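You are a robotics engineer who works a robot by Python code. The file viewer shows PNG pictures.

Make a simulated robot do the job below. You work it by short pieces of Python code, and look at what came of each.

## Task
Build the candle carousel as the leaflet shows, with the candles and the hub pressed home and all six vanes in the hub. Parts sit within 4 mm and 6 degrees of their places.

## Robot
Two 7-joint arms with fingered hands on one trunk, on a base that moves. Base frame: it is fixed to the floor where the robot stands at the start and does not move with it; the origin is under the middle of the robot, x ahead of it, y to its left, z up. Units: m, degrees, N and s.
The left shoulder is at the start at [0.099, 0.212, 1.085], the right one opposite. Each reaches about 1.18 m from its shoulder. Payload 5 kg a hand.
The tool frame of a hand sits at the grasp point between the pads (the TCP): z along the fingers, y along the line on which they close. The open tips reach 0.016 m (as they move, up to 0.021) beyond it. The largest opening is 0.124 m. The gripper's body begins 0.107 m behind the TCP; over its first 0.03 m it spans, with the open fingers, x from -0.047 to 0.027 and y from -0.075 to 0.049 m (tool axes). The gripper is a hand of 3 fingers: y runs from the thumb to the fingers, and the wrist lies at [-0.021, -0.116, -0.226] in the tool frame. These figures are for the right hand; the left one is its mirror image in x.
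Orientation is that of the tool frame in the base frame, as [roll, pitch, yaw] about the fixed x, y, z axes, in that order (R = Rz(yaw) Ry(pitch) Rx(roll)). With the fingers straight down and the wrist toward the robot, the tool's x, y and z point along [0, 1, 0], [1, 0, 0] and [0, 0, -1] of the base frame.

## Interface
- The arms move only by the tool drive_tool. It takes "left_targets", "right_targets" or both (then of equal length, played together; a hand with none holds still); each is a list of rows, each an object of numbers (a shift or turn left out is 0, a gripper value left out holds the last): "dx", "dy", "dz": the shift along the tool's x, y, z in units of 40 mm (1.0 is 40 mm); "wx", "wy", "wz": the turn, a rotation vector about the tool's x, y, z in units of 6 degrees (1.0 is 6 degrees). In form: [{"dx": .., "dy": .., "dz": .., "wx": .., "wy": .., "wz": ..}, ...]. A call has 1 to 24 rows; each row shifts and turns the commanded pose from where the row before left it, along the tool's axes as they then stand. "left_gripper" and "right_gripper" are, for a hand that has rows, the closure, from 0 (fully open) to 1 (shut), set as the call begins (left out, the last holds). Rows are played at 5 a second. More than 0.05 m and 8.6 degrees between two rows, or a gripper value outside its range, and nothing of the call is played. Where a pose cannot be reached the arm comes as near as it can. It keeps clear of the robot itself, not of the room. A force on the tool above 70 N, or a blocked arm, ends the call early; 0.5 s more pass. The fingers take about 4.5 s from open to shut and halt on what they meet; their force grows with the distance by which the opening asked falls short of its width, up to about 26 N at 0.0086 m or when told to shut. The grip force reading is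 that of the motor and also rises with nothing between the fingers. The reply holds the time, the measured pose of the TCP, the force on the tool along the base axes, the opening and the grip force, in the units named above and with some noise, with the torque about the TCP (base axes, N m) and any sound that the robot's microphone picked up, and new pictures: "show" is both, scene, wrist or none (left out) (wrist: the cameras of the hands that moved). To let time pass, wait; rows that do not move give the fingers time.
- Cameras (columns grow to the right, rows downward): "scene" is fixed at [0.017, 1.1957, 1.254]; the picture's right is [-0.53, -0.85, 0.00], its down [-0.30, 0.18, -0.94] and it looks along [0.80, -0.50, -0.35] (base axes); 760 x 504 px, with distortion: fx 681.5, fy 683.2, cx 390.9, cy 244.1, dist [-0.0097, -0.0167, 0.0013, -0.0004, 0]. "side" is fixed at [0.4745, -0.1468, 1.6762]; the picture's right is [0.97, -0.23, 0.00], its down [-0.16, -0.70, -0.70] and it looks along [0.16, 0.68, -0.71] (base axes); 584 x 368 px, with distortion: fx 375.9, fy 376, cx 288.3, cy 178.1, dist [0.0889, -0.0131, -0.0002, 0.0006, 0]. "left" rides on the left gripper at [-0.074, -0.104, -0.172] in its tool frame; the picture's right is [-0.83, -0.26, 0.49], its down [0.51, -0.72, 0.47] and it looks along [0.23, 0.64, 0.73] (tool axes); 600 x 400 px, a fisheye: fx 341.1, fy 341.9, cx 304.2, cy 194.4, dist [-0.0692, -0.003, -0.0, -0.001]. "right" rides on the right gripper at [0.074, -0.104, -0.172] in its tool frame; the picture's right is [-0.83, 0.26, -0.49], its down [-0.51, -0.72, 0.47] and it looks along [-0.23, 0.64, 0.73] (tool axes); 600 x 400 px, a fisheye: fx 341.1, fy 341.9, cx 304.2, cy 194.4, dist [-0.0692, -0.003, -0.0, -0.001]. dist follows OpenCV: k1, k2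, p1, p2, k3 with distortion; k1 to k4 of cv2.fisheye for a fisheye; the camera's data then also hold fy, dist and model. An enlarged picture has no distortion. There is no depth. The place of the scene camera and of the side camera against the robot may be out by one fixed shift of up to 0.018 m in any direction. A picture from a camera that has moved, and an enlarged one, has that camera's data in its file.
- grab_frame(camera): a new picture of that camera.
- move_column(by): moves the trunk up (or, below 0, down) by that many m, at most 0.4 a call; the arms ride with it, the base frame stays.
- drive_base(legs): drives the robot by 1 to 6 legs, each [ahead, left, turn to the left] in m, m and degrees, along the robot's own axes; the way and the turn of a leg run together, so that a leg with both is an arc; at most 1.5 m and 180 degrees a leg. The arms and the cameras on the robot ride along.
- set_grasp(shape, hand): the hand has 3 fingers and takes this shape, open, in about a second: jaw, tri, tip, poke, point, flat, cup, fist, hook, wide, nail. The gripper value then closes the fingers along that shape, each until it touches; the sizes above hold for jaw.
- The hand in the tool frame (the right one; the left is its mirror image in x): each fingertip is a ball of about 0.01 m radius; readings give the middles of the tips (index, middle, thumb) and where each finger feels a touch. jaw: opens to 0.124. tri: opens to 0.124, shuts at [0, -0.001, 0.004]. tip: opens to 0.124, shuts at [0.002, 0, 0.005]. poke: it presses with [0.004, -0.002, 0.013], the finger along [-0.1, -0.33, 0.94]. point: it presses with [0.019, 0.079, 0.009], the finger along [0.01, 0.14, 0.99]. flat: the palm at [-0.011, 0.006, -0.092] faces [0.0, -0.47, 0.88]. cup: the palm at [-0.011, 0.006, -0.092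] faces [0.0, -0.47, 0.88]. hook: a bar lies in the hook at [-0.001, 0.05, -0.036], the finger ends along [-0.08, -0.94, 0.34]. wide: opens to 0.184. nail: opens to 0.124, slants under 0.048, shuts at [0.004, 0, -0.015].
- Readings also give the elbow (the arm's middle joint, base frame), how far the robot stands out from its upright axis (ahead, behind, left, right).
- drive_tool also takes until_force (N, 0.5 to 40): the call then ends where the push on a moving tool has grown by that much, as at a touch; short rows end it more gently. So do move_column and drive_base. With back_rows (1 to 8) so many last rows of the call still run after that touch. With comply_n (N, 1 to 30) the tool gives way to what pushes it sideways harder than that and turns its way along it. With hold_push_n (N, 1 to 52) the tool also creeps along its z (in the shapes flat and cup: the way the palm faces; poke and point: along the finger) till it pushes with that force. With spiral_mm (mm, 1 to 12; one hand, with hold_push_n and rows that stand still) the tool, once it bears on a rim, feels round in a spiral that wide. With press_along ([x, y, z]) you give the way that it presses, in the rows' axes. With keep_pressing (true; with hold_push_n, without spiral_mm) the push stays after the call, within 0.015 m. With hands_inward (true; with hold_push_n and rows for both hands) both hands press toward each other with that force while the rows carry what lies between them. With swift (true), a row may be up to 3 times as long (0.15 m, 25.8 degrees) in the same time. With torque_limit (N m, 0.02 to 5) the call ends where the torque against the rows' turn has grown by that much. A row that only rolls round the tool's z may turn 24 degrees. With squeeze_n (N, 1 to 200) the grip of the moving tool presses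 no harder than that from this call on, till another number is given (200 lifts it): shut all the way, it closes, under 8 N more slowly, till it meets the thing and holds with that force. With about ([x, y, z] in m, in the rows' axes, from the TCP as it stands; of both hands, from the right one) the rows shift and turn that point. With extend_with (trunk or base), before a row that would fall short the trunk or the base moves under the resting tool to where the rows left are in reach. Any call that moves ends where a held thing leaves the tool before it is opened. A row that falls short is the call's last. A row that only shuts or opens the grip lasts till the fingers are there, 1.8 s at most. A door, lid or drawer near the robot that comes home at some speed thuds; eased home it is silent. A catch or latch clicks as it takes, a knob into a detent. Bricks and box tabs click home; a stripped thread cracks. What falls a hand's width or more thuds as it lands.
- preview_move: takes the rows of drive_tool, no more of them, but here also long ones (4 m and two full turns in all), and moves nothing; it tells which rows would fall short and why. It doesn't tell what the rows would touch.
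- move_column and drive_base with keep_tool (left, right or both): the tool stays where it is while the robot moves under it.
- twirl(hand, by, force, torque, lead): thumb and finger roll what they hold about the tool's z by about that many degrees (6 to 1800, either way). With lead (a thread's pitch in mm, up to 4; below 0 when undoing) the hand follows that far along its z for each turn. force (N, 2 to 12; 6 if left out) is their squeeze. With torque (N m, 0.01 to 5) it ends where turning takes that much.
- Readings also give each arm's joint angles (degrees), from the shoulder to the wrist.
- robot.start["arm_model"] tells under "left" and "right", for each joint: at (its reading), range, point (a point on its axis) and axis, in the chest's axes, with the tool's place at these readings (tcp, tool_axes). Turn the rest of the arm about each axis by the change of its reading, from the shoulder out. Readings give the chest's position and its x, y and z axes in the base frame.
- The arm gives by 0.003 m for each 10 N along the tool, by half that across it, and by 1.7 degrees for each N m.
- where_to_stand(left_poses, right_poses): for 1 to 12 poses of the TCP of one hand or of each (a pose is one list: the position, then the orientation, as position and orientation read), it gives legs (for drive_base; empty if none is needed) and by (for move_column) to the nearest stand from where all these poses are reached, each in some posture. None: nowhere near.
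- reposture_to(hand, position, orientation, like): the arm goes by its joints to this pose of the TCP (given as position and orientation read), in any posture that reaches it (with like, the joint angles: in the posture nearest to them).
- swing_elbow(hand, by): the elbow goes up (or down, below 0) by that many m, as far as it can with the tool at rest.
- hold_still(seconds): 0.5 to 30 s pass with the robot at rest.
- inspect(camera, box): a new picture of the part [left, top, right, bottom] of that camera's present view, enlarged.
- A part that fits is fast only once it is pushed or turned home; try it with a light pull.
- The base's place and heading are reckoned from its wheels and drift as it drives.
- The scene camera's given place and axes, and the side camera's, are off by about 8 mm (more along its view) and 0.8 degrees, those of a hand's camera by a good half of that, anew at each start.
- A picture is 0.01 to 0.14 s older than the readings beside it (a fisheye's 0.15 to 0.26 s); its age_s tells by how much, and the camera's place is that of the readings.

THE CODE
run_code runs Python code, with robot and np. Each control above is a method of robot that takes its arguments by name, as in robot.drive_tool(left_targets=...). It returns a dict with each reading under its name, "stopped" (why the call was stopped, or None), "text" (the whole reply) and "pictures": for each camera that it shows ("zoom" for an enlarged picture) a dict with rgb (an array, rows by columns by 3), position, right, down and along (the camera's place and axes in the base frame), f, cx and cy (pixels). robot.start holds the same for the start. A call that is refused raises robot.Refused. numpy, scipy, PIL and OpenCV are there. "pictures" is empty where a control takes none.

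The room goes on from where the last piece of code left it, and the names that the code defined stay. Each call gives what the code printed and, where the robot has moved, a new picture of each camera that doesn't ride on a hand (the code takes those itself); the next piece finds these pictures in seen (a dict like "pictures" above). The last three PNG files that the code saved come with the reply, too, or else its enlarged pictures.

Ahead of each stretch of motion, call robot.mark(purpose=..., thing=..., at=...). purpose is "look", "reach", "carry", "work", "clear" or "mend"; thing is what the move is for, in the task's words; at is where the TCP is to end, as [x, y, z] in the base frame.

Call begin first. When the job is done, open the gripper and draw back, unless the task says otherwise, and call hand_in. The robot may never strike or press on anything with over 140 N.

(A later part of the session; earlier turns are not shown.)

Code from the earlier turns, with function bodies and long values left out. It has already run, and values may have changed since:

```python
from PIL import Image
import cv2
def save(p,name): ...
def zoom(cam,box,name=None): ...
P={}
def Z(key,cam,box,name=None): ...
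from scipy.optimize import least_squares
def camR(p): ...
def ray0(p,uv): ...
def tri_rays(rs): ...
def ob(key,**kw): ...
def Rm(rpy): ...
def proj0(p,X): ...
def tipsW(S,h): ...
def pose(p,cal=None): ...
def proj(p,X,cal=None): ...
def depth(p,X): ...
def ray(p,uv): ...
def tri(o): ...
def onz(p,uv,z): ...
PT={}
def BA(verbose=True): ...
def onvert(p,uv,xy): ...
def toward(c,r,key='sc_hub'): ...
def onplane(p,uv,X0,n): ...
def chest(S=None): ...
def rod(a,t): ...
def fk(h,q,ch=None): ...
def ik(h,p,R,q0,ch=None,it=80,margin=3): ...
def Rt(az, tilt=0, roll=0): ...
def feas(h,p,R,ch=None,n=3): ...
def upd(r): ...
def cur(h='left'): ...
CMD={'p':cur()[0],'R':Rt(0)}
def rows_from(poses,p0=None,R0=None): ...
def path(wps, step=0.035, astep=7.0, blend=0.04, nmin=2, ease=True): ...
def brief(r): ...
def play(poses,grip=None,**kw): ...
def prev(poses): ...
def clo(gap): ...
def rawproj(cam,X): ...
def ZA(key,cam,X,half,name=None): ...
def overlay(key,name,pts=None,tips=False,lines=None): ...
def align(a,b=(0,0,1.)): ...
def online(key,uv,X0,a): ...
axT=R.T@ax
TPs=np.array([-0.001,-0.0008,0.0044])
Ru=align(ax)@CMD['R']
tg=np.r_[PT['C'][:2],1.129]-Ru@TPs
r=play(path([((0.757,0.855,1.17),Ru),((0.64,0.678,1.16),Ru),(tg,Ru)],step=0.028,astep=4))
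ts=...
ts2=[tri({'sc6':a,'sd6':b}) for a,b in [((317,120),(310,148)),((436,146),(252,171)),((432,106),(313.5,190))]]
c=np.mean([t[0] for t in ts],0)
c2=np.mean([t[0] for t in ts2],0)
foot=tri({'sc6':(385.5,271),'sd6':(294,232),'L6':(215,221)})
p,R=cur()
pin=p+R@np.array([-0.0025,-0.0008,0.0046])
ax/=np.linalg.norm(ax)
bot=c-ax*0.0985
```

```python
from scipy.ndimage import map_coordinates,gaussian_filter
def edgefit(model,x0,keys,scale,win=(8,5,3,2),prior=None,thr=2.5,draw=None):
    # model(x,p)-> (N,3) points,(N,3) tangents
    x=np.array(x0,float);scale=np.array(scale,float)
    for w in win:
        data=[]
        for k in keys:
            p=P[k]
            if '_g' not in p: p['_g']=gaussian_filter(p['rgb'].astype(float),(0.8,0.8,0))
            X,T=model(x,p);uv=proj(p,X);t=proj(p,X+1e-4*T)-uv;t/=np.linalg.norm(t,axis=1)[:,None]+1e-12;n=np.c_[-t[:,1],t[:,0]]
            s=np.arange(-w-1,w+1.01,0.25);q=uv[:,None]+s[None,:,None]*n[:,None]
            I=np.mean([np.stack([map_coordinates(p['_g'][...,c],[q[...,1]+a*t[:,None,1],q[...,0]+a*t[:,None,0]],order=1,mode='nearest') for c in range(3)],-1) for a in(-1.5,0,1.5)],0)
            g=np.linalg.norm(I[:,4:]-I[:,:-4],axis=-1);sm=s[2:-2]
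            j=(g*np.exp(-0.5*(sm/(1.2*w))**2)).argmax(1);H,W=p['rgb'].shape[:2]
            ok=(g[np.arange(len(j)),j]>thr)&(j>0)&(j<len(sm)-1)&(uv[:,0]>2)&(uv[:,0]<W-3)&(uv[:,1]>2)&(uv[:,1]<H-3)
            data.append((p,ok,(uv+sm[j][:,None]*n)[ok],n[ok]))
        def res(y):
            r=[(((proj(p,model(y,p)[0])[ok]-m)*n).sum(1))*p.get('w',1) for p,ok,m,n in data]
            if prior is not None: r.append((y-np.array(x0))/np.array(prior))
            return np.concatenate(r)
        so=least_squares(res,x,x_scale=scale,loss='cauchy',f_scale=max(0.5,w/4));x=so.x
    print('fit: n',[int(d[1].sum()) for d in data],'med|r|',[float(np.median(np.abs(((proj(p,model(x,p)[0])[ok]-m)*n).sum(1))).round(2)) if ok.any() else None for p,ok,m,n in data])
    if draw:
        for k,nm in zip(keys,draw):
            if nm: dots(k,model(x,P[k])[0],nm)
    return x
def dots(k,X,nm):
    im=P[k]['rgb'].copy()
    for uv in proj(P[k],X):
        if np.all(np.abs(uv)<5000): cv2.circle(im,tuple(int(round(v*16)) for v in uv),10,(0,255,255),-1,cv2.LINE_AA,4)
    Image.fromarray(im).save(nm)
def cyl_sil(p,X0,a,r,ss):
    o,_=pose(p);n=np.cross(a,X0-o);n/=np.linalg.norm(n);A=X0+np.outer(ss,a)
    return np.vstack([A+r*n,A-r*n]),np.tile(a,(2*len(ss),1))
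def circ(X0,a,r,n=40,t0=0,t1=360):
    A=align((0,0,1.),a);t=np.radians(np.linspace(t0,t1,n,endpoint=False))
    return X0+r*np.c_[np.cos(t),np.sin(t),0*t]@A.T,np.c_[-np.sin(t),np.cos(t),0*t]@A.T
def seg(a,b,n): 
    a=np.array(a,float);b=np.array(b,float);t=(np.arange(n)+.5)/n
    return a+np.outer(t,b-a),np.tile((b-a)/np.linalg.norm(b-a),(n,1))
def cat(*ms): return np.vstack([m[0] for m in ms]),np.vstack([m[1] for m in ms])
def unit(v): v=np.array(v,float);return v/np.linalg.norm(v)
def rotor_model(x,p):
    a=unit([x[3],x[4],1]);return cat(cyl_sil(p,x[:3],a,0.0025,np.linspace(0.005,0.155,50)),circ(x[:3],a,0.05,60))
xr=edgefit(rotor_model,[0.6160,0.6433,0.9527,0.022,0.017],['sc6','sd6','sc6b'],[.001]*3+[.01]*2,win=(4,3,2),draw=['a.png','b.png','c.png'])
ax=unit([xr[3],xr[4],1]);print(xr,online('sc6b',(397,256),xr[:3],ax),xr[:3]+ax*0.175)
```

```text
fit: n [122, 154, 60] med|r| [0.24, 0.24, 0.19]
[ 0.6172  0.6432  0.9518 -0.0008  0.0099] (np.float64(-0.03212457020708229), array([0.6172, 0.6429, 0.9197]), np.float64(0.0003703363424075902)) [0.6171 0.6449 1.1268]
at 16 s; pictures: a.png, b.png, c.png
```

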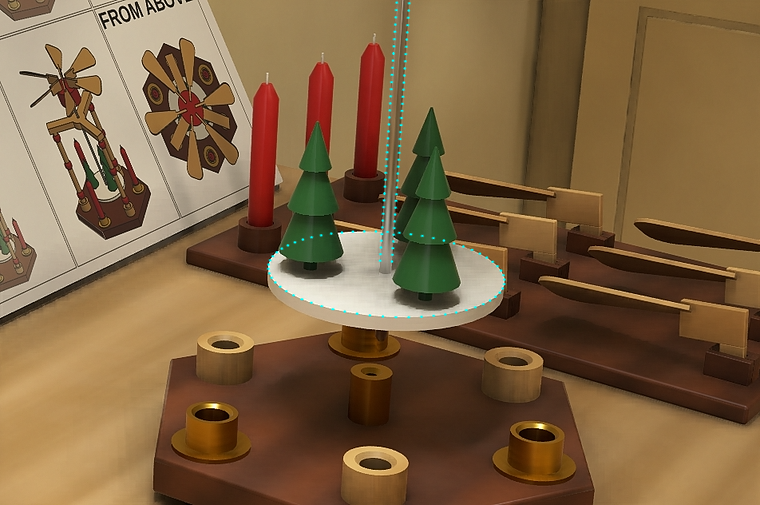

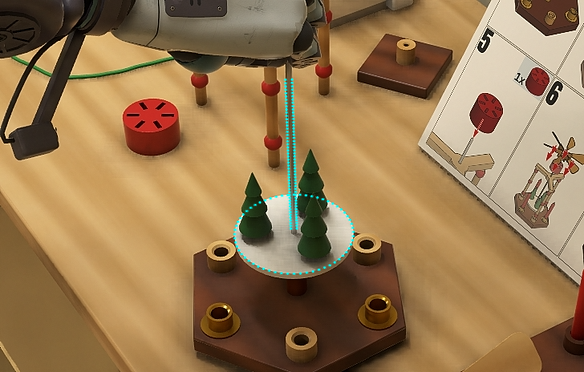

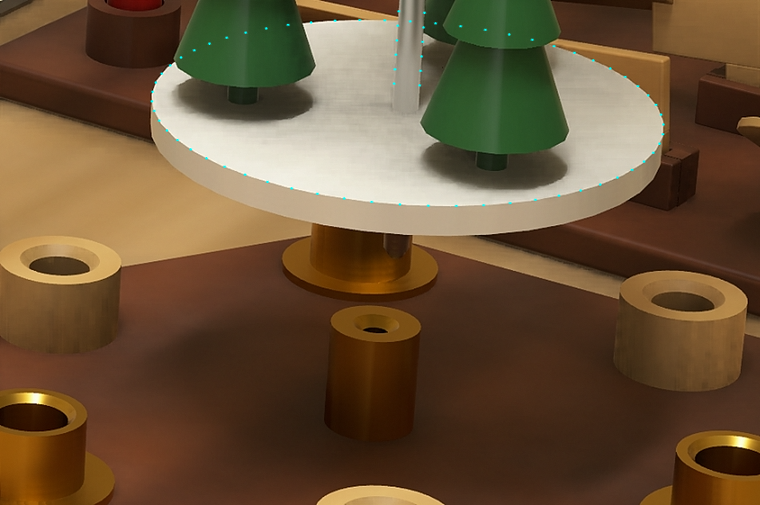

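```python
bot=xr[:3]-ax*0.0321;A=align(ax)
def moved(pt,to,A): return np.array(to)+A@(CMD['p']-pt),A@CMD['R']
C=PT['C']
p1,Rn=moved(bot,np.r_[C[:2],0.908],A)
robot.mark(purpose='carry',thing='shaft with the tree plate',at=list(p1-[0,0,0.026]))
def playf(poses,f,grip=None,**kw):
    p0=CMD['p'].copy();off=cur()[0]-p0
    r=play(poses,grip=grip,until_force=f,**kw)
    if r['stopped']:
        pts=np.array([p0]+[q[0] for q in poses]);m=cur()[0]-off;best=None
        for a,b in zip(pts[:-1],pts[1:]):
            t=np.clip(np.dot(m-a,b-a)/max(1e-12,np.dot(b-a,b-a)),0,1);q=a+t*(b-a)
            if best is None or np.linalg.norm(q-m)<np.linalg.norm(best-m):best=q
        CMD['p']=best
    return r
r=playf([(p1,Rn)]+[(p1-[0,0,0.004*k],Rn) for k in range(1,8)],3.0)
ZA('sc6','scene',np.r_[C[:2],0.99],170,'a.png')
ZA('sd6','side',np.r_[C[:2],1.0],85,'b.png');
```

```text
t 18.3 stop stopped in row 8 (left hand): the force on the tool changed by as much as was asked; the commanded pose now lies on the row's line, as far along as the tool got | p [0.62   0.6432 1.0944] err mm [ 0.4 -0.8  1.2] deg [-0.04  0.16  0.19] | F [-1.0, 0.9, -0.1] M [0.01, 0.06, -0.02] gap 0.0001 grip 26.3
    {'left_touch': [[-0.0021, 0.0021, 0.0046], None, [-0.0023, -0.0033, 0.0039]], "left joints allow a turn about the tool's z of": [200.0, -280.0], 'stopped in row 8 (left hand)': "the force on the tool changed by as much as was asked; the commanded pose now lies on the row's line, as far along as the tool got"}
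at 18 s; pictures: scene, side, a.png, b.png
```

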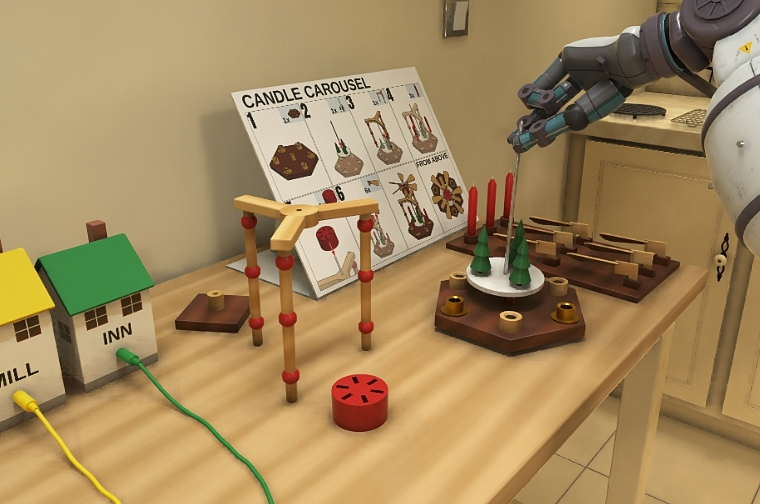

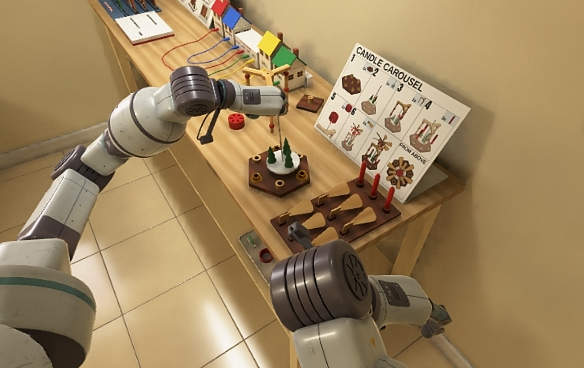

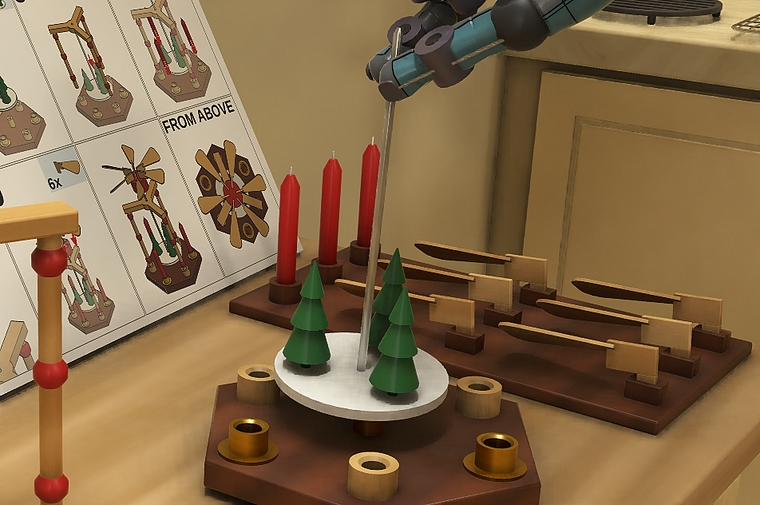

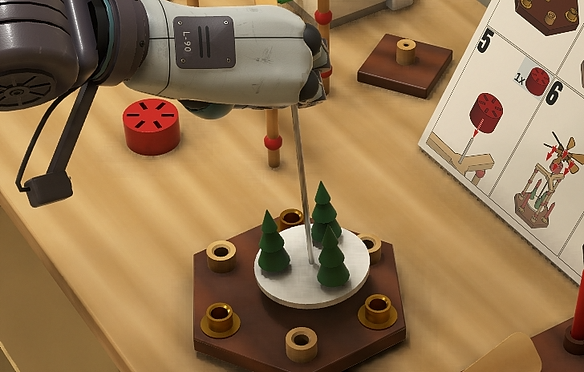

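```python
ts=[tri({'sc6':a,'sd6':b}) for a,b in [((315,257),(321,179)),((403,283),(267,208)),((397,246),(330,221))]]
print([t[1][0] for t in ts],np.mean([t[0] for t in ts],0),tri({'sc6':(361,369),'sd6':(311,262)}))
robot.mark(purpose='mend',thing='shaft with the tree plate',at=list(p1))
r=play(path([(p1+[0,0,0.003],Rn)],step=0.008))
def still(s=0.6):
    r=upd(robot.hold_still(seconds=s));brief(r);return r
r=still(1.5);print(r['left_fingertips'],r['chest position'],r['robot x, y, heading'])
ZA('sc6','scene',np.r_[C[:2],1.0],170,'a.png')
ZA('sd6','side',np.r_[C[:2],1.0],75,'b.png');
ZA('L6','left',np.r_[PT['C'][:2],0.97],90,'c.png');
```

```text
[np.float64(5.9755962840988145e-05), np.float64(0.000341488130165063), np.float64(0.00119712219637394)] [0.6283 0.6434 0.9825] (array([0.6317, 0.6424, 0.9152]), [np.float64(7.994060269135122e-05), np.float64(7.994060269137066e-05)])
t 19.7 stop None | p [0.62   0.6428 1.1245] err mm [ 0.4 -1.2  0.3] deg [-0.14  0.17  0.19] | F [-0.4, 0.2, -0.9] M [-0.01, 0.02, -0.02] gap 0.0001 grip 26.3
    {'left_touch': [[-0.0011, 0.0017, 0.0045], None, [-0.002, -0.0032, 0.0037]], "left joints allow a turn about the tool's z of": [200.0, -140.0]}
t 21.2 stop None | p [0.6199 0.6429 1.1246] err mm [ 0.3 -1.1  0.4] deg [-0.04  0.16  0.09] | F [0.0, -0.3, -0.4] M [0.02, 0.0, 0.02] gap 0.0001 grip 25.8
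    {'left_mean force': [-0.08, -0.06, -0.78], 'left_touch': [[-0.0016, 0.0017, 0.006], None, [-0.0019, -0.0026, 0.004]], 'right_mean force': [0.16, 0.03, 0.3]}
[[-0.0035, 0.0079, 0.0042], [0.0121, -0.0028, -0.0709], [-0.0011, -0.01, 0.0038]] [0.0839, 0.0005, 1.0972] [0.0009, -0.0029, -0.2]
at 21 s; pictures: scene, side, a.png, b.png, c.png
```

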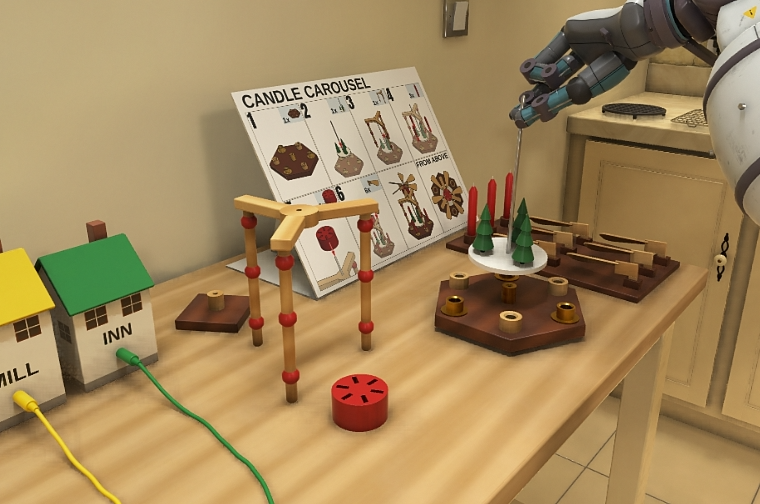

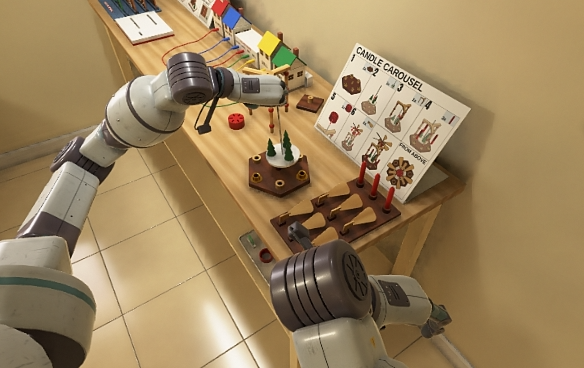

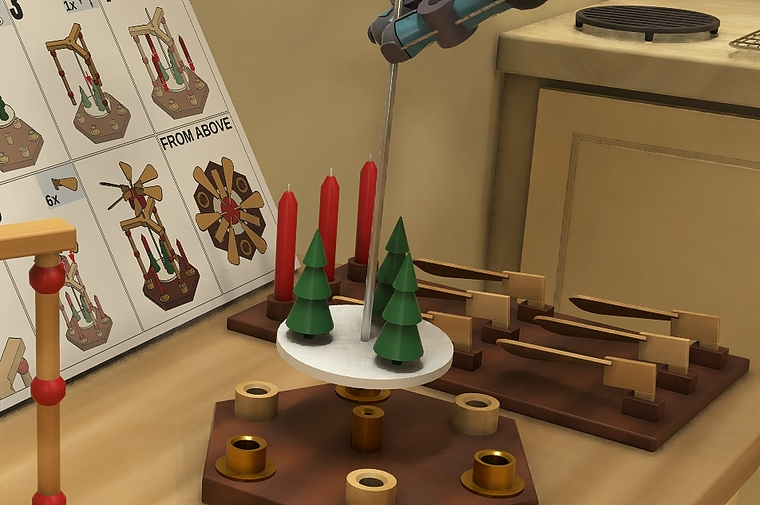

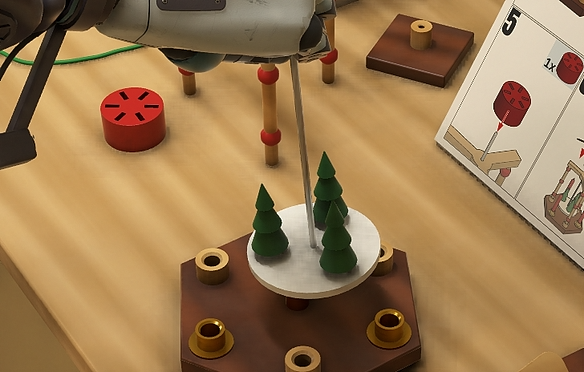

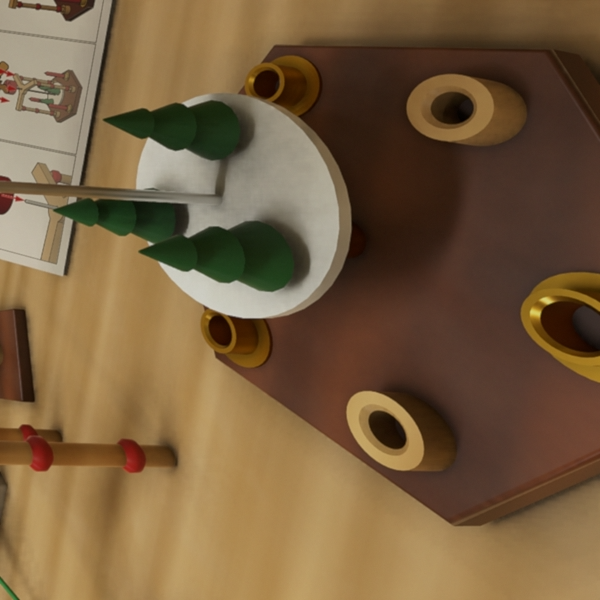

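```python
ts=[tri({'sc6':a,'sd6':b}) for a,b in [((317,227),(325,150)),((409,251),(262,182)),((401,215),(334,200))]]
c=np.mean([t[0] for t in ts],0);foot=tri({'sc6':(365.5,339),'sd6':(312.5,246)});print([t[1][0] for t in ts],c,foot)
for n in ['W1','W2','B1','B3']:print(n,proj(P['L6'],PT[n]).round(1))
print([proj(P['L6'],t[0]).round(1) for t in ts])
a0=unit(np.array([0.62,0.6445,1.12])-foot[0])
xr=edgefit(rotor_model,np.r_[foot[0],a0[:2]],['sc6','sd6'],[.001]*3+[.01]*2,win=(3,2,2),draw=['a.png','b.png']);print(xr)
def shoot_rotor():
    ZA('sc6','scene',np.r_[C[:2],1.0],170);ZA('sd6','side',np.r_[C[:2],1.0],75)
r=still(1.0);shoot_rotor()
xr2=edgefit(rotor_model,xr,['sc6','sd6'],[.001]*3+[.01]*2,win=(4,3,2),draw=[None,'c.png']);print(xr2)
```

```text
[np.float64(7.231166971640442e-05), np.float64(0.00034844745794317724), np.float64(0.00012745458728383733)] [0.6277 0.6417 1.0105] (array([0.6307, 0.6406, 0.9444]), [np.float64(8.358186933913758e-05), np.float64(8.35818693393217e-05)])
W1 [451.3 110.1]
W2 [385.8 431.1]
B1 [264.9  85.3]
B3 [219.3 332.7]
[array([ 53.2, 211.4]), array([140.4, 254.8]), array([104.8, 118.9])]
fit: n [152, 155] med|r| [0.23, 0.25]
[ 0.6313  0.6411  0.9439 -0.0649  0.0173]
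t 22.2 stop None | p [0.6199 0.6429 1.1246] err mm [ 0.3 -1.1  0.4] deg [-0.04  0.16  0.09] | F [-0.3, -0.2, -0.6] M [-0.01, 0.0, 0.02] gap 0.0001 grip 25.4
    {'left_mean force': [-0.27, -0.08, -0.99], 'left_touch': [[-0.0021, 0.002, 0.0054], None, [-0.0021, -0.0034, 0.0045]], 'right_mean force': [0.07, -0.09, 0.24]}
fit: n [151, 157] med|r| [0.24, 0.24]
[ 0.6314  0.6413  0.9439 -0.0656  0.0157]
at 22 s; pictures: scene, side, a.png, b.png, c.png
```

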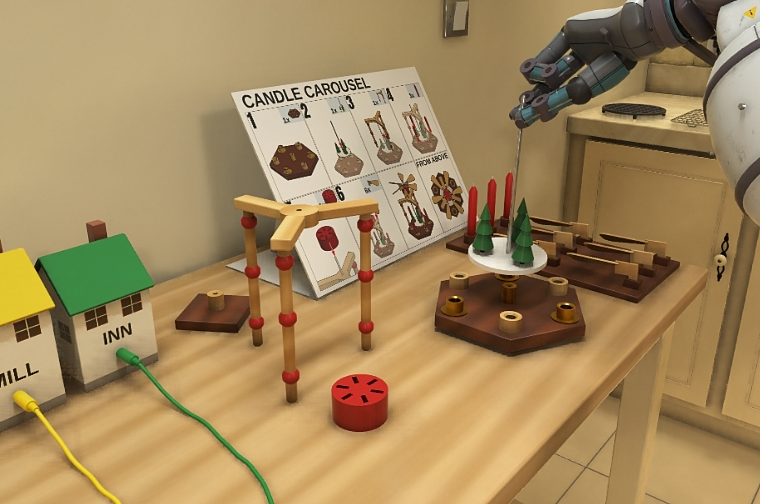

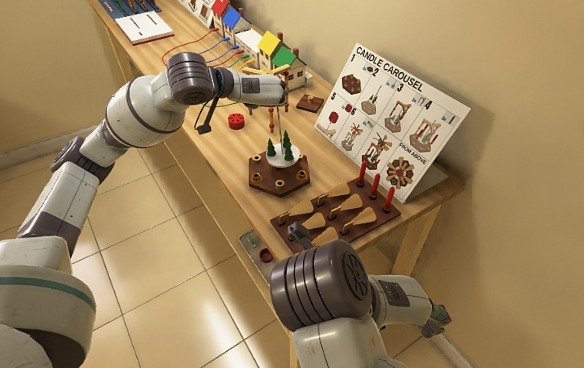

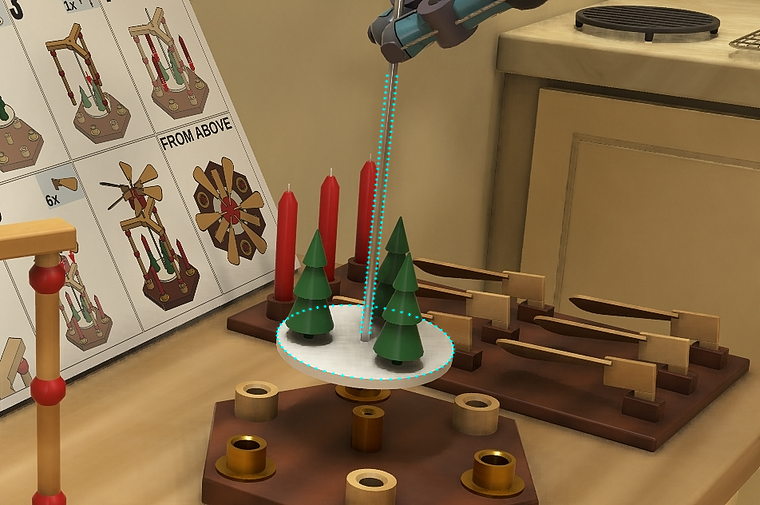

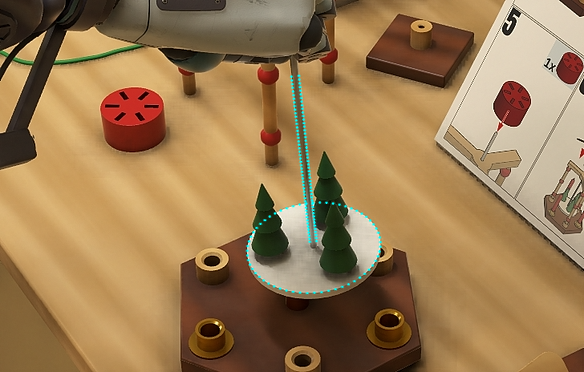

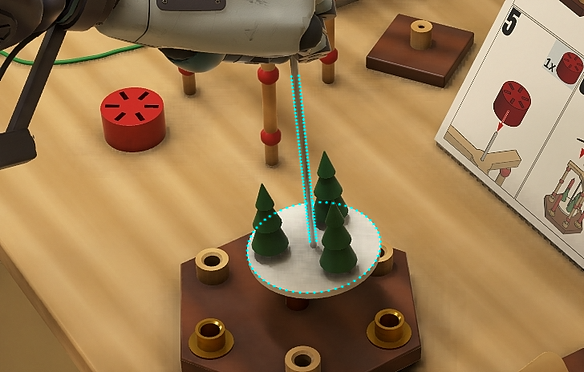

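```python
xr=xr2;ax=unit([xr[3],xr[4],1]);bot=xr[:3]-ax*0.0321-[0.0003,0.0002,0];A=align(ax)
p1,Rn=moved(bot,np.r_[C[:2],0.908],A)
robot.mark(purpose='carry',thing='shaft with the tree plate',at=list(p1-[0,0,0.026]))
r=play(path([(p1,Rn)],step=0.005,astep=1.5)+[(p1,Rn)]*2);shoot_rotor()
xr=edgefit(rotor_model,np.r_[C[:2],0.940,0,0],['sc6','sd6'],[.001]*3+[.01]*2,win=(8,5,3,2),draw=['a.png','b.png']);ax=unit([xr[3],xr[4],1]);bot=xr[:3]-ax*0.0321;print(xr,(bot-C)*1000)
ZA('sc6b','scene',np.r_[PT['C'][:2],0.92],60);overlay('sc6b','c.png',{'bot':bot,'C':PT['C'],'f':xr[:3]})
```

```text
t 23.7 stop None | p [0.6208 0.6431 1.1215] err mm [ 1.6 -2.5  0.8] deg [-0.25 -0.03  0.14] | F [0.2, -1.1, -0.2] M [-0.01, 0.04, 0.01] gap 0.0001 grip 25.8
    {'left_mean force': [0.02, -0.12, -0.75], 'left_touch': [[-0.0026, 0.0016, 0.005], None, [-0.0019, -0.0027, 0.0036]], 'right_mean force': [-0.26, 0.17, 0.14], "left joints allow a turn about the tool's z of": [190.0, -140.0]}
fit: n [151, 155] med|r| [0.2, 0.23]
[ 0.6221  0.6453  0.941  -0.0165  0.0027] [ 3.8126 -0.3514  4.2483]
sc6b bot [365.1 297.9]; sc6b C [374.7 324.1]; sc6b f [376.9 152. ];
at 24 s; pictures: scene, side, a.png, b.png, c.png
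```

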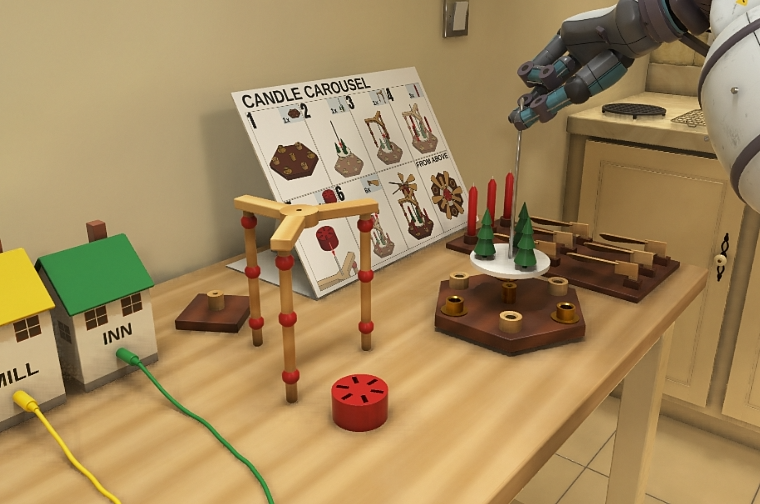

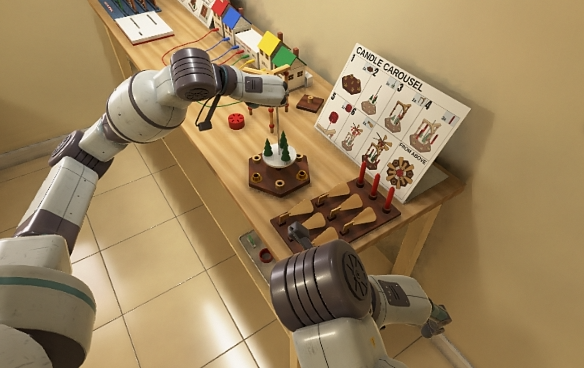

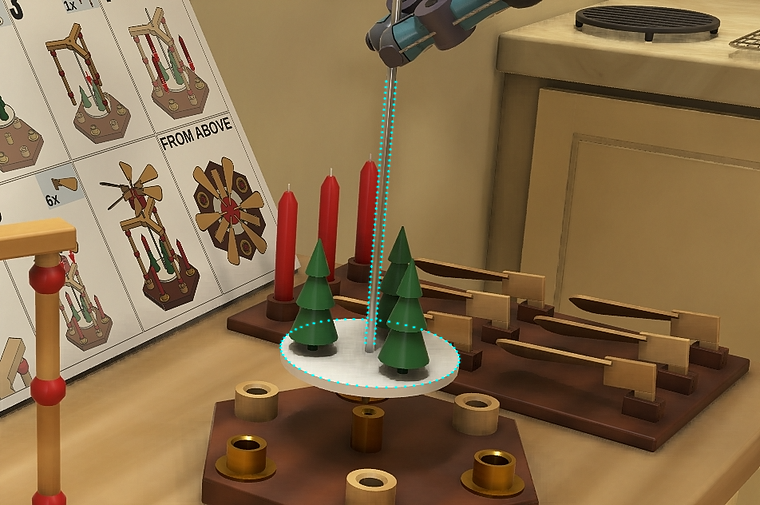

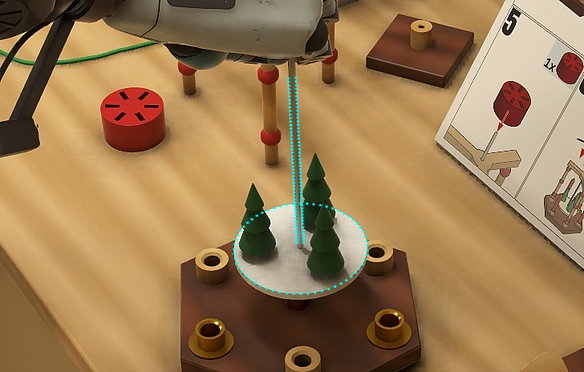

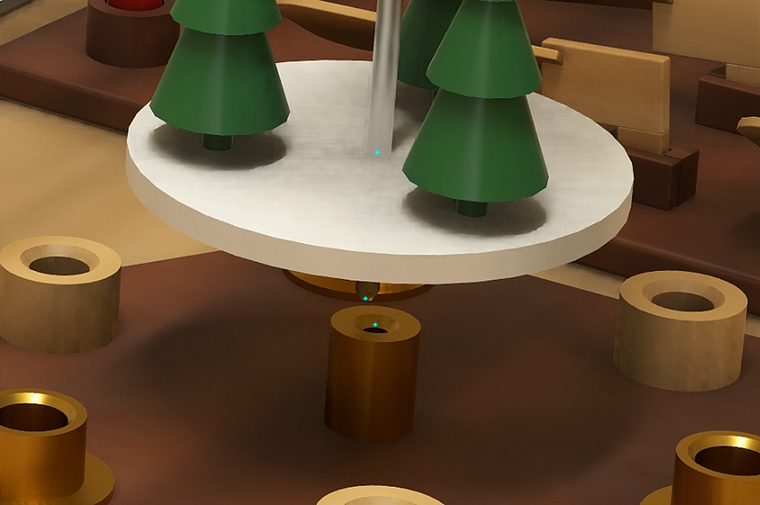

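```python
p0=CMD['p'].copy()
robot.mark(purpose='carry',thing='shaft with the tree plate',at=list(p0+[-0.0035,0,-0.027]))
r=playf([(p0+[-0.0035,0.0003,-0.001],Rn),(p0+[-0.0035,0.0003,-0.003],Rn),(p0+[-0.0035,0.0003,-0.006],Rn),(p0+[-0.0035,0.0003,-0.008],Rn)],2.0);shoot_rotor()
xr=edgefit(rotor_model,np.r_[C[:2],0.933,-0.016,0],['sc6','sd6'],[.001]*3+[.01]*2,win=(8,5,3,2),draw=['a.png','b.png']);ax=unit([xr[3],xr[4],1]);bot=xr[:3]-ax*0.0321;print(xr,(bot-C)*1000)
ZA('sc6b','scene',np.r_[PT['C'][:2],0.92],60);overlay('sc6b','c.png',{'bot':bot,'C':PT['C'],'f':xr[:3]})
```

```text
t 24.9 stop None | p [0.6166 0.6454 1.113 ] err mm [ 0.9 -0.5  0.3] deg [-0.25 -0.03  0.14] | F [-0.5, 0.1, -0.2] M [0.02, 0.0, -0.02] gap 0.0001 grip 25.6
    {'left_touch': [[-0.0023, 0.0016, 0.0044], None, [-0.0018, -0.003, 0.0035]], "left joints allow a turn about the tool's z of": [190.0, -140.0]}
fit: n [136, 156] med|r| [0.2, 0.25]
[ 0.6184  0.6458  0.9324 -0.0125  0.005 ] [-0.0744  0.0405 -4.328 ]
sc6b bot [373.4 343.8]; sc6b C [374.7 324.1]; sc6b f [384.6 198.2];
at 25 s; pictures: scene, side, a.png, b.png, c.png
```

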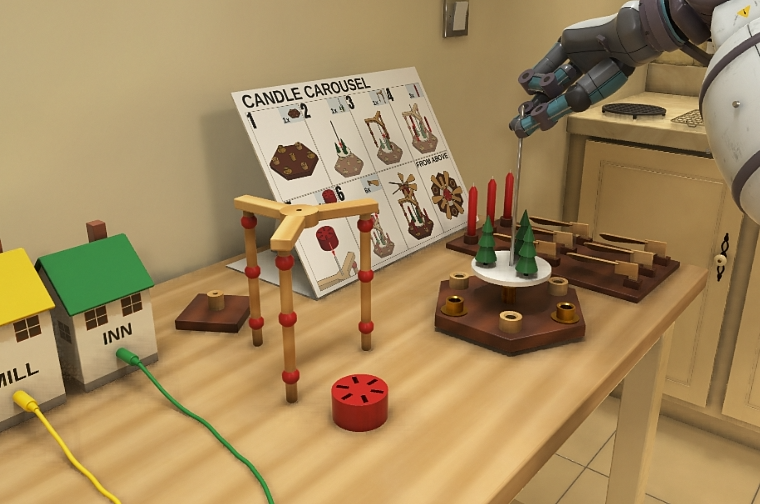

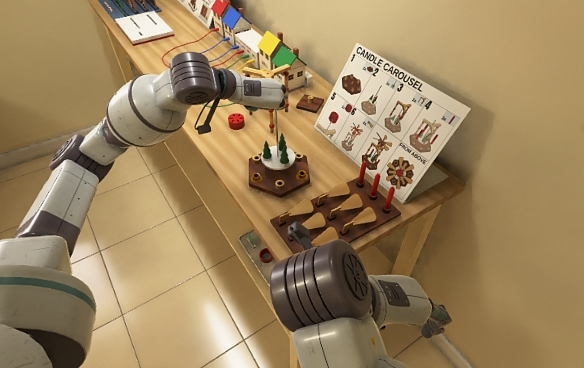

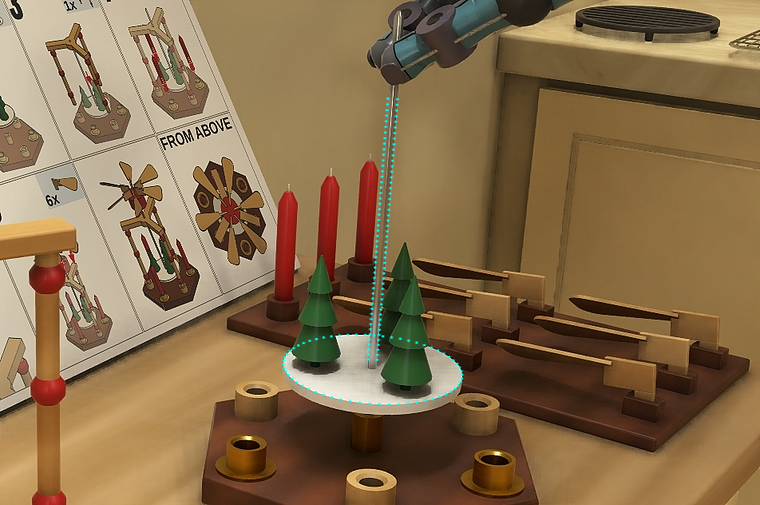

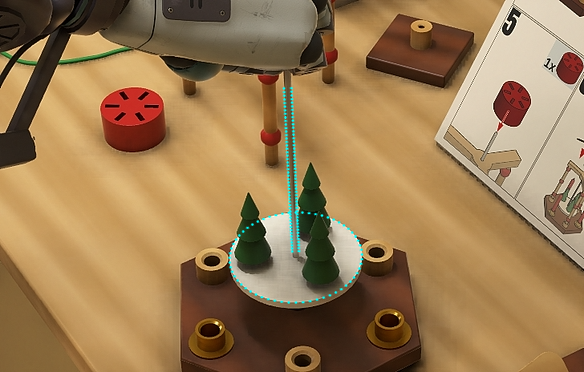

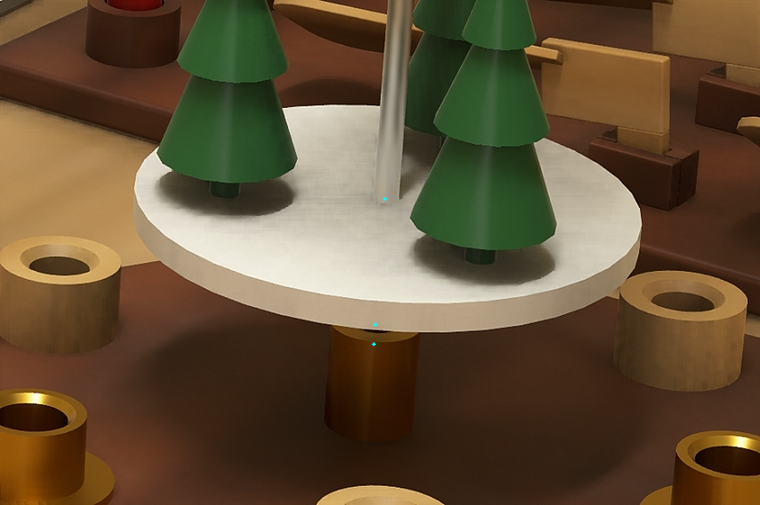

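```python
p0=CMD['p'].copy()
r=playf([(p0+[0.002,-0.0007,-0.003*k],Rn) for k in range(1,8)],3.0);shoot_rotor()
xr=edgefit(rotor_model,np.r_[C[:2],cur()[0][2]-0.1805,0,0],['sc6','sd6'],[.001]*3+[.01]*2,win=(6,4,3,2),draw=['a.png','b.png']);ax=unit([xr[3],xr[4],1]);bot=xr[:3]-ax*0.0321;print(xr,(bot-C)*1000)
```

```text
t 26.9 stop stopped in row 7 (left hand): the force on the tool changed by as much as was asked; the commanded pose now lies on the row's line, as far along as the tool got | p [0.6175 0.6445 1.0957] err mm [-0.2 -0.7  4. ] deg [-0.25 -0.03  0.14] | F [0.9, 0.2, 0.4] M [-0.04, 0.02, 0.03] gap 0.0001 grip 26.2
    {'left_touch': [[-0.0024, 0.0021, 0.0054], None, [-0.0016, -0.0038, 0.0039]], "left joints allow a turn about the tool's z of": [200.0, -90.0], 'stopped in row 7 (left hand)': "the force on the tool changed by as much as was asked; the commanded pose now lies on the row's line, as far along as the tool got"}
fit: n [146, 156] med|r| [0.23, 0.24]
[ 0.6184  0.6458  0.9149 -0.0099 -0.0007] [ -0.0957   0.2395 -21.8514]
at 27 s; pictures: scene, side, a.png, b.png
```

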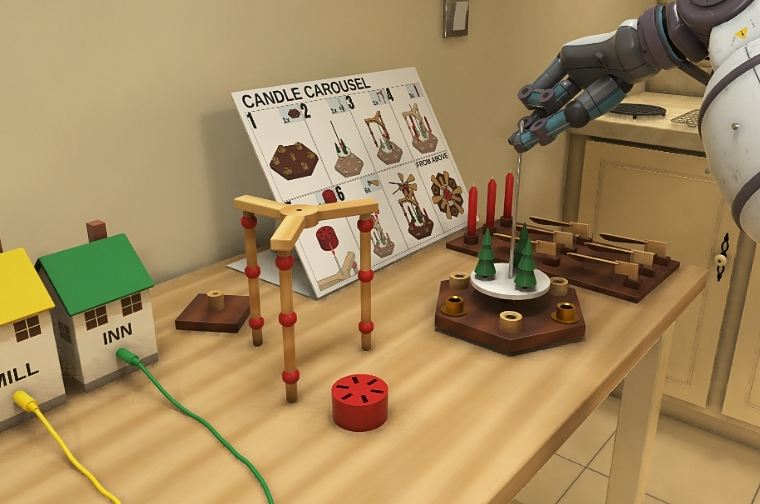

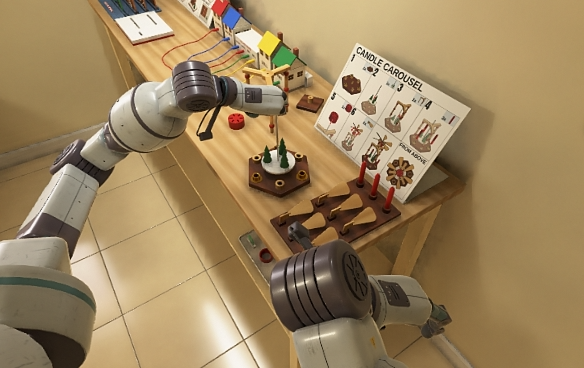

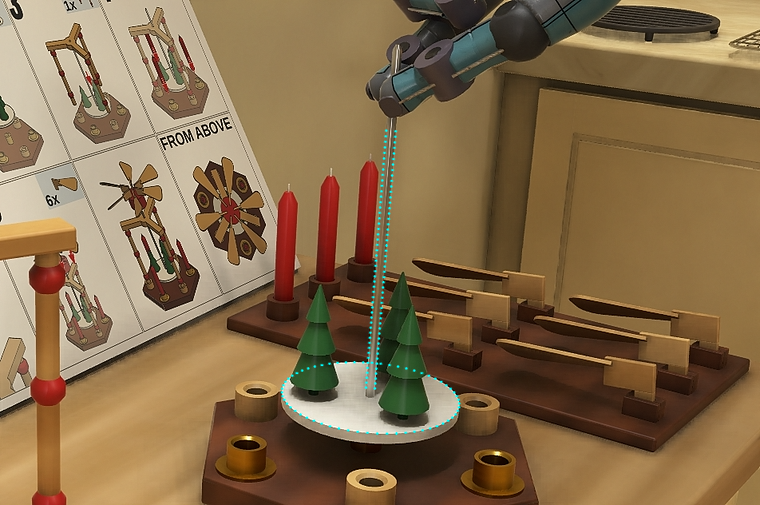

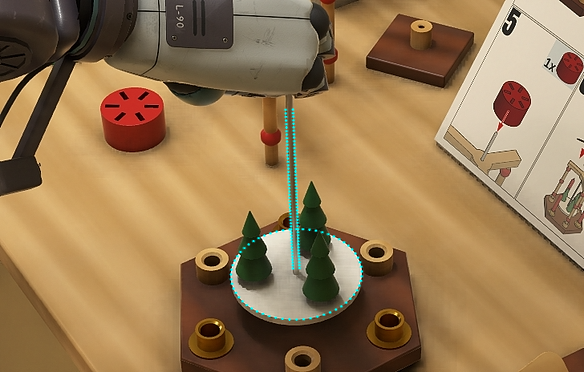

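```python
CMD['p']=cur()[0]
FC=PT['FH'].copy()
legs=[PT['Fb2'],PT['Fa2'],PT['Fc2']];lc=np.mean(legs,0)
angs=[np.degrees(np.arctan2(l[1]-lc[1],l[0]-lc[0]))%360-120*i for i,l in enumerate(legs)];fyaw=np.mean(angs);print(lc,FC,angs)
Ws=[PT['W3'],PT['W2'],PT['W1']];wc=np.mean(Ws,0);wang=[np.degrees(np.arctan2(l[1]-wc[1],l[0]-wc[0]))%360-120*i for i,l in enumerate(Ws)];wyaw=np.mean(wang);print(wc,wang)
def dirv(a): return np.array([np.cos(np.radians(a)),np.sin(np.radians(a)),0])
ea=dirv(fyaw+120)
print('arm end',tri({'sc_r4':(612,213),'sd_r4':(6,175)}))
for uv in [(551,213),(612,213),(551,246),(612,246)]:
    X=onplane('sc_r4',uv,FC+ea*0.087,ea)-FC;print((X@dirv(fyaw+210)).round(4),(X[2]+FC[2]).round(4))
print('disc',onvert('sc_r4',(578,122),FC),onvert('sc_r4',(697,122),FC),onvert('sc_r4',(697,160),FC),'hole',onvert('sc_r4',(627,122),FC),onvert('sc_r4',(647,122),FC))
p0=CMD['p'].copy();back=p0-0.05*Rn[:,2]+[0,0,0.02]
robot.mark(purpose='clear',thing='shaft with the tree plate',at=list(back))
r=play([(p0,Rn)]*4+path([(back,Rn)],step=0.02),grip=clo(0.04))
shoot_rotor()
xr=edgefit(rotor_model,xr,['sc6','sd6'],[.001]*3+[.01]*2,win=(6,4,3,2),draw=['a.png','b.png']);print(xr)
```

```text
[0.6454 0.9195 0.9549] [0.6452 0.9194 1.0431] [np.float64(24.685271096146657), np.float64(24.54813137840864), np.float64(24.507644170184335)]
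[0.6189 0.6455 0.8989] [np.float64(21.04759221023418), np.float64(20.99276156269613), np.float64(20.818505458694517)]
arm end (array([0.5714, 0.9606, 1.0412]), [np.float64(0.00041157231360134896), np.float64(0.0004115723136013703)])
-0.0091 1.0421
0.0096 1.0427
-0.0097 1.0314
0.0091 1.032
disc (np.float64(1.0443), np.float64(-0.02)) (np.float64(1.0427), np.float64(0.0201)) (np.float64(1.029), np.float64(0.0196)) hole (np.float64(1.0435), np.float64(-0.0036)) (np.float64(1.0432), np.float64(0.0032))
t 30.7 stop None | p [0.5986 0.6123 1.1521] err mm [-0.5 -1.4  1.6] deg [-0.25 -0.03  0.14] | F [-0.2, 0.6, -0.4] M [0.01, -0.02, 0.01] gap 0.0412 grip 0.2
    {"left joints allow a turn about the tool's z of": [190.0, -140.0]}
fit: n [150, 157] med|r| [0.21, 0.22]
[ 0.6186  0.6459  0.915  -0.0011  0.0025]
at 31 s; pictures: scene, side, a.png, b.png
```

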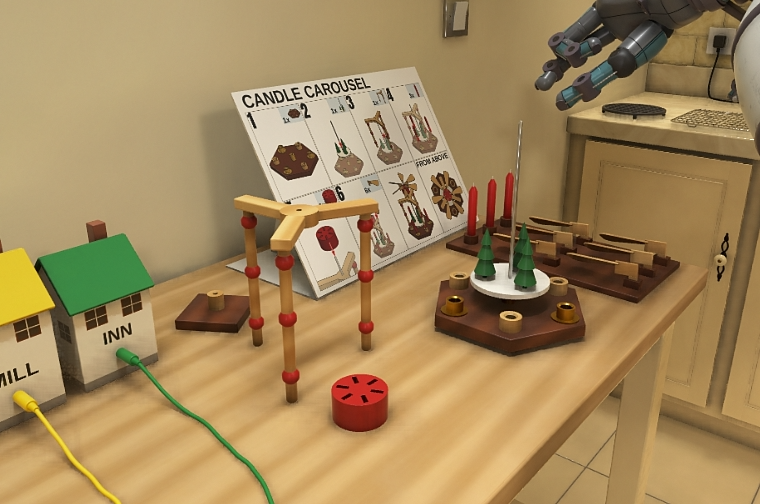

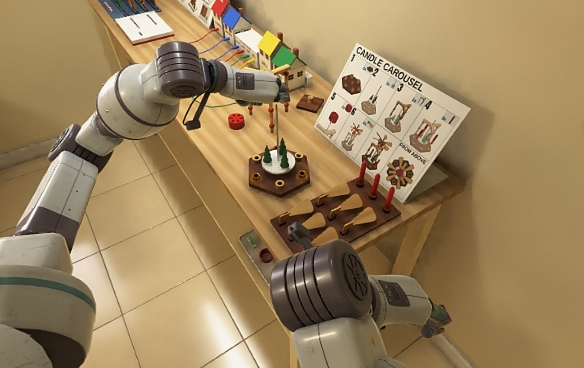

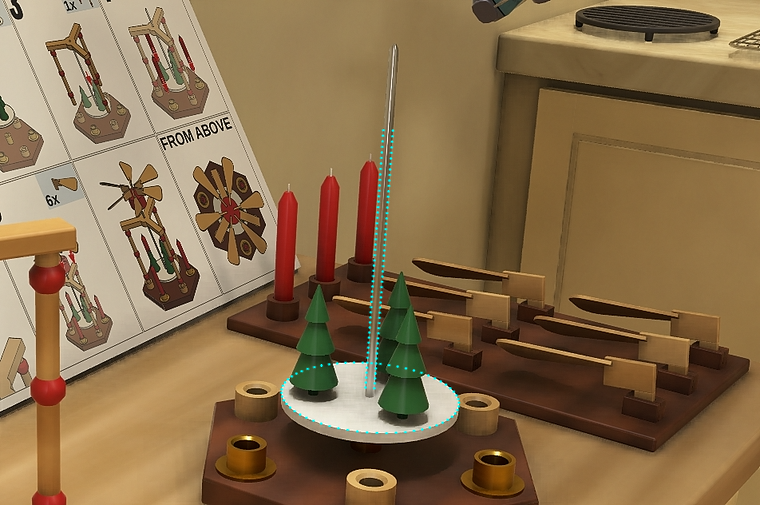

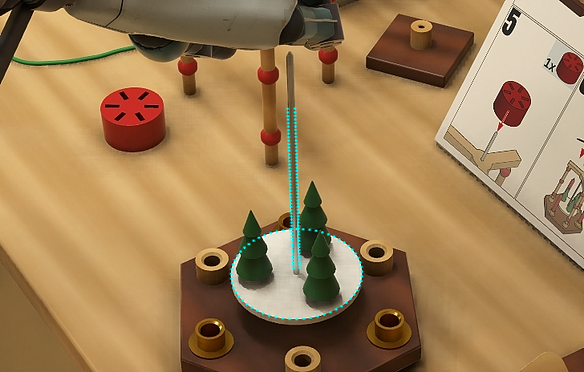

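```python
print('tip',tri({'sc6':(395,44),'sd6':(290,51)}))
Rf=Rt(fyaw+30);Gf=np.r_[lc[:2],1.0412]+ea*0.040
Rf2=Rt(wyaw+30);ea2=dirv(wyaw+120);Gw=np.r_[wc[:2],1.0412]+ea2*0.040
prev([(np.array([0.59,0.75,1.19]),Rt(20,20)),(Gf+[0,0,.05],Rf),(Gf,Rf),(Gf+[0,0,0.04],Rf),(np.array([0.56,0.78,1.165])+ea2*.04,Rf2),(Gw+[0,0,0.12],Rf2),(Gw+[0,0,0.02],Rf2)])
robot.mark(purpose='reach',thing='three-legged frame',at=list(Gf))
r=upd(robot.set_grasp(shape='jaw',hand='left'))
ps=path([((0.575,0.70,1.19),Rt(5,25)),(Gf+[0,-0.02,0.09],Rf),(Gf+[0,0,0.032],Rf)],step=0.035,astep=8);print(len(ps))
r=play(ps+[ps[-1]]*2,grip=clo(0.05));print(r['left_fingertips'],r['left_joint angles'],r['chest position'])
ZA('L7','left',lc+[0,0,0.05],110);overlay('L7','a.png',{k:PT[k] for k in PT if k[0]=='F'},True)
ZA('sc7','scene',Gf,90);overlay('sc7','b.png',{k:PT[k] for k in PT if k[0]=='F'},True)
```

```text
tip (array([0.6186, 0.646 , 1.1165]), [np.float64(0.0007784098747759244), np.float64(0.0007784098747760093)])
7 rows: every row is in reach
left fingertips at the last pose, as now bent (base frame): [[0.608, 0.693, 1.057], [0.576, 0.674, 1.119], [0.569, 0.647, 1.058]]
15
t 35.1 stop None | p [0.6124 0.9435 1.0729] err mm [-0.4  0.8 -0.3] deg [0.06 0.08 0.32] | F [0.0, -0.1, 0.6] M [0.01, -0.02, 0.01] gap 0.0494 grip 0.1
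    {'left_mean force': [0.13, 0.25, -0.4], 'right_mean force': [-0.18, 0.01, 0.29], "left joints allow a turn about the tool's z of": [70.0, -90.0]}
[[-0.0079, 0.0343, 0.0049], [0.0161, 0.0344, 0.0044], [0.0004, -0.0358, 0.0038]] [17.6, 96.8, 37.6, 67.0, 68.1, -78.9, 33.2] [0.0836, 0.0004, 1.0973]
L7 FH [200.5 208.2]; L7 Fa1 [ 51.3 330.2]; L7 Fa2 [121.4 361.3]; L7 Fa3 [177.8 386.4]; L7 Fb1 [243.   52.2]; L7 Fb2 [283.2 119.8]; L7 Fb3 [315.9 175.2]; L7 Fc2 [467.3 406.5]; L7 Fc3 [478.9 430. ]; L7 tip [ 47.3 143.1]; L7 tip [-10.9 177.4]; L7 tip [ 86.6 352.7]; 
sc7 FH [418.5 195.4]; sc7 Fa1 [356.9 416. ]; sc7 Fb1 [206.4 247.2]; sc7 Fb2 [221.9 456.5]; sc7 Fc2 [699.8 471.9]; sc7 tip [238.1 133.4]; sc7 tip [210.9 161.3]; sc7 tip [529.4 146. ];
at 35 s; pictures: scene, side, a.png, b.png
```

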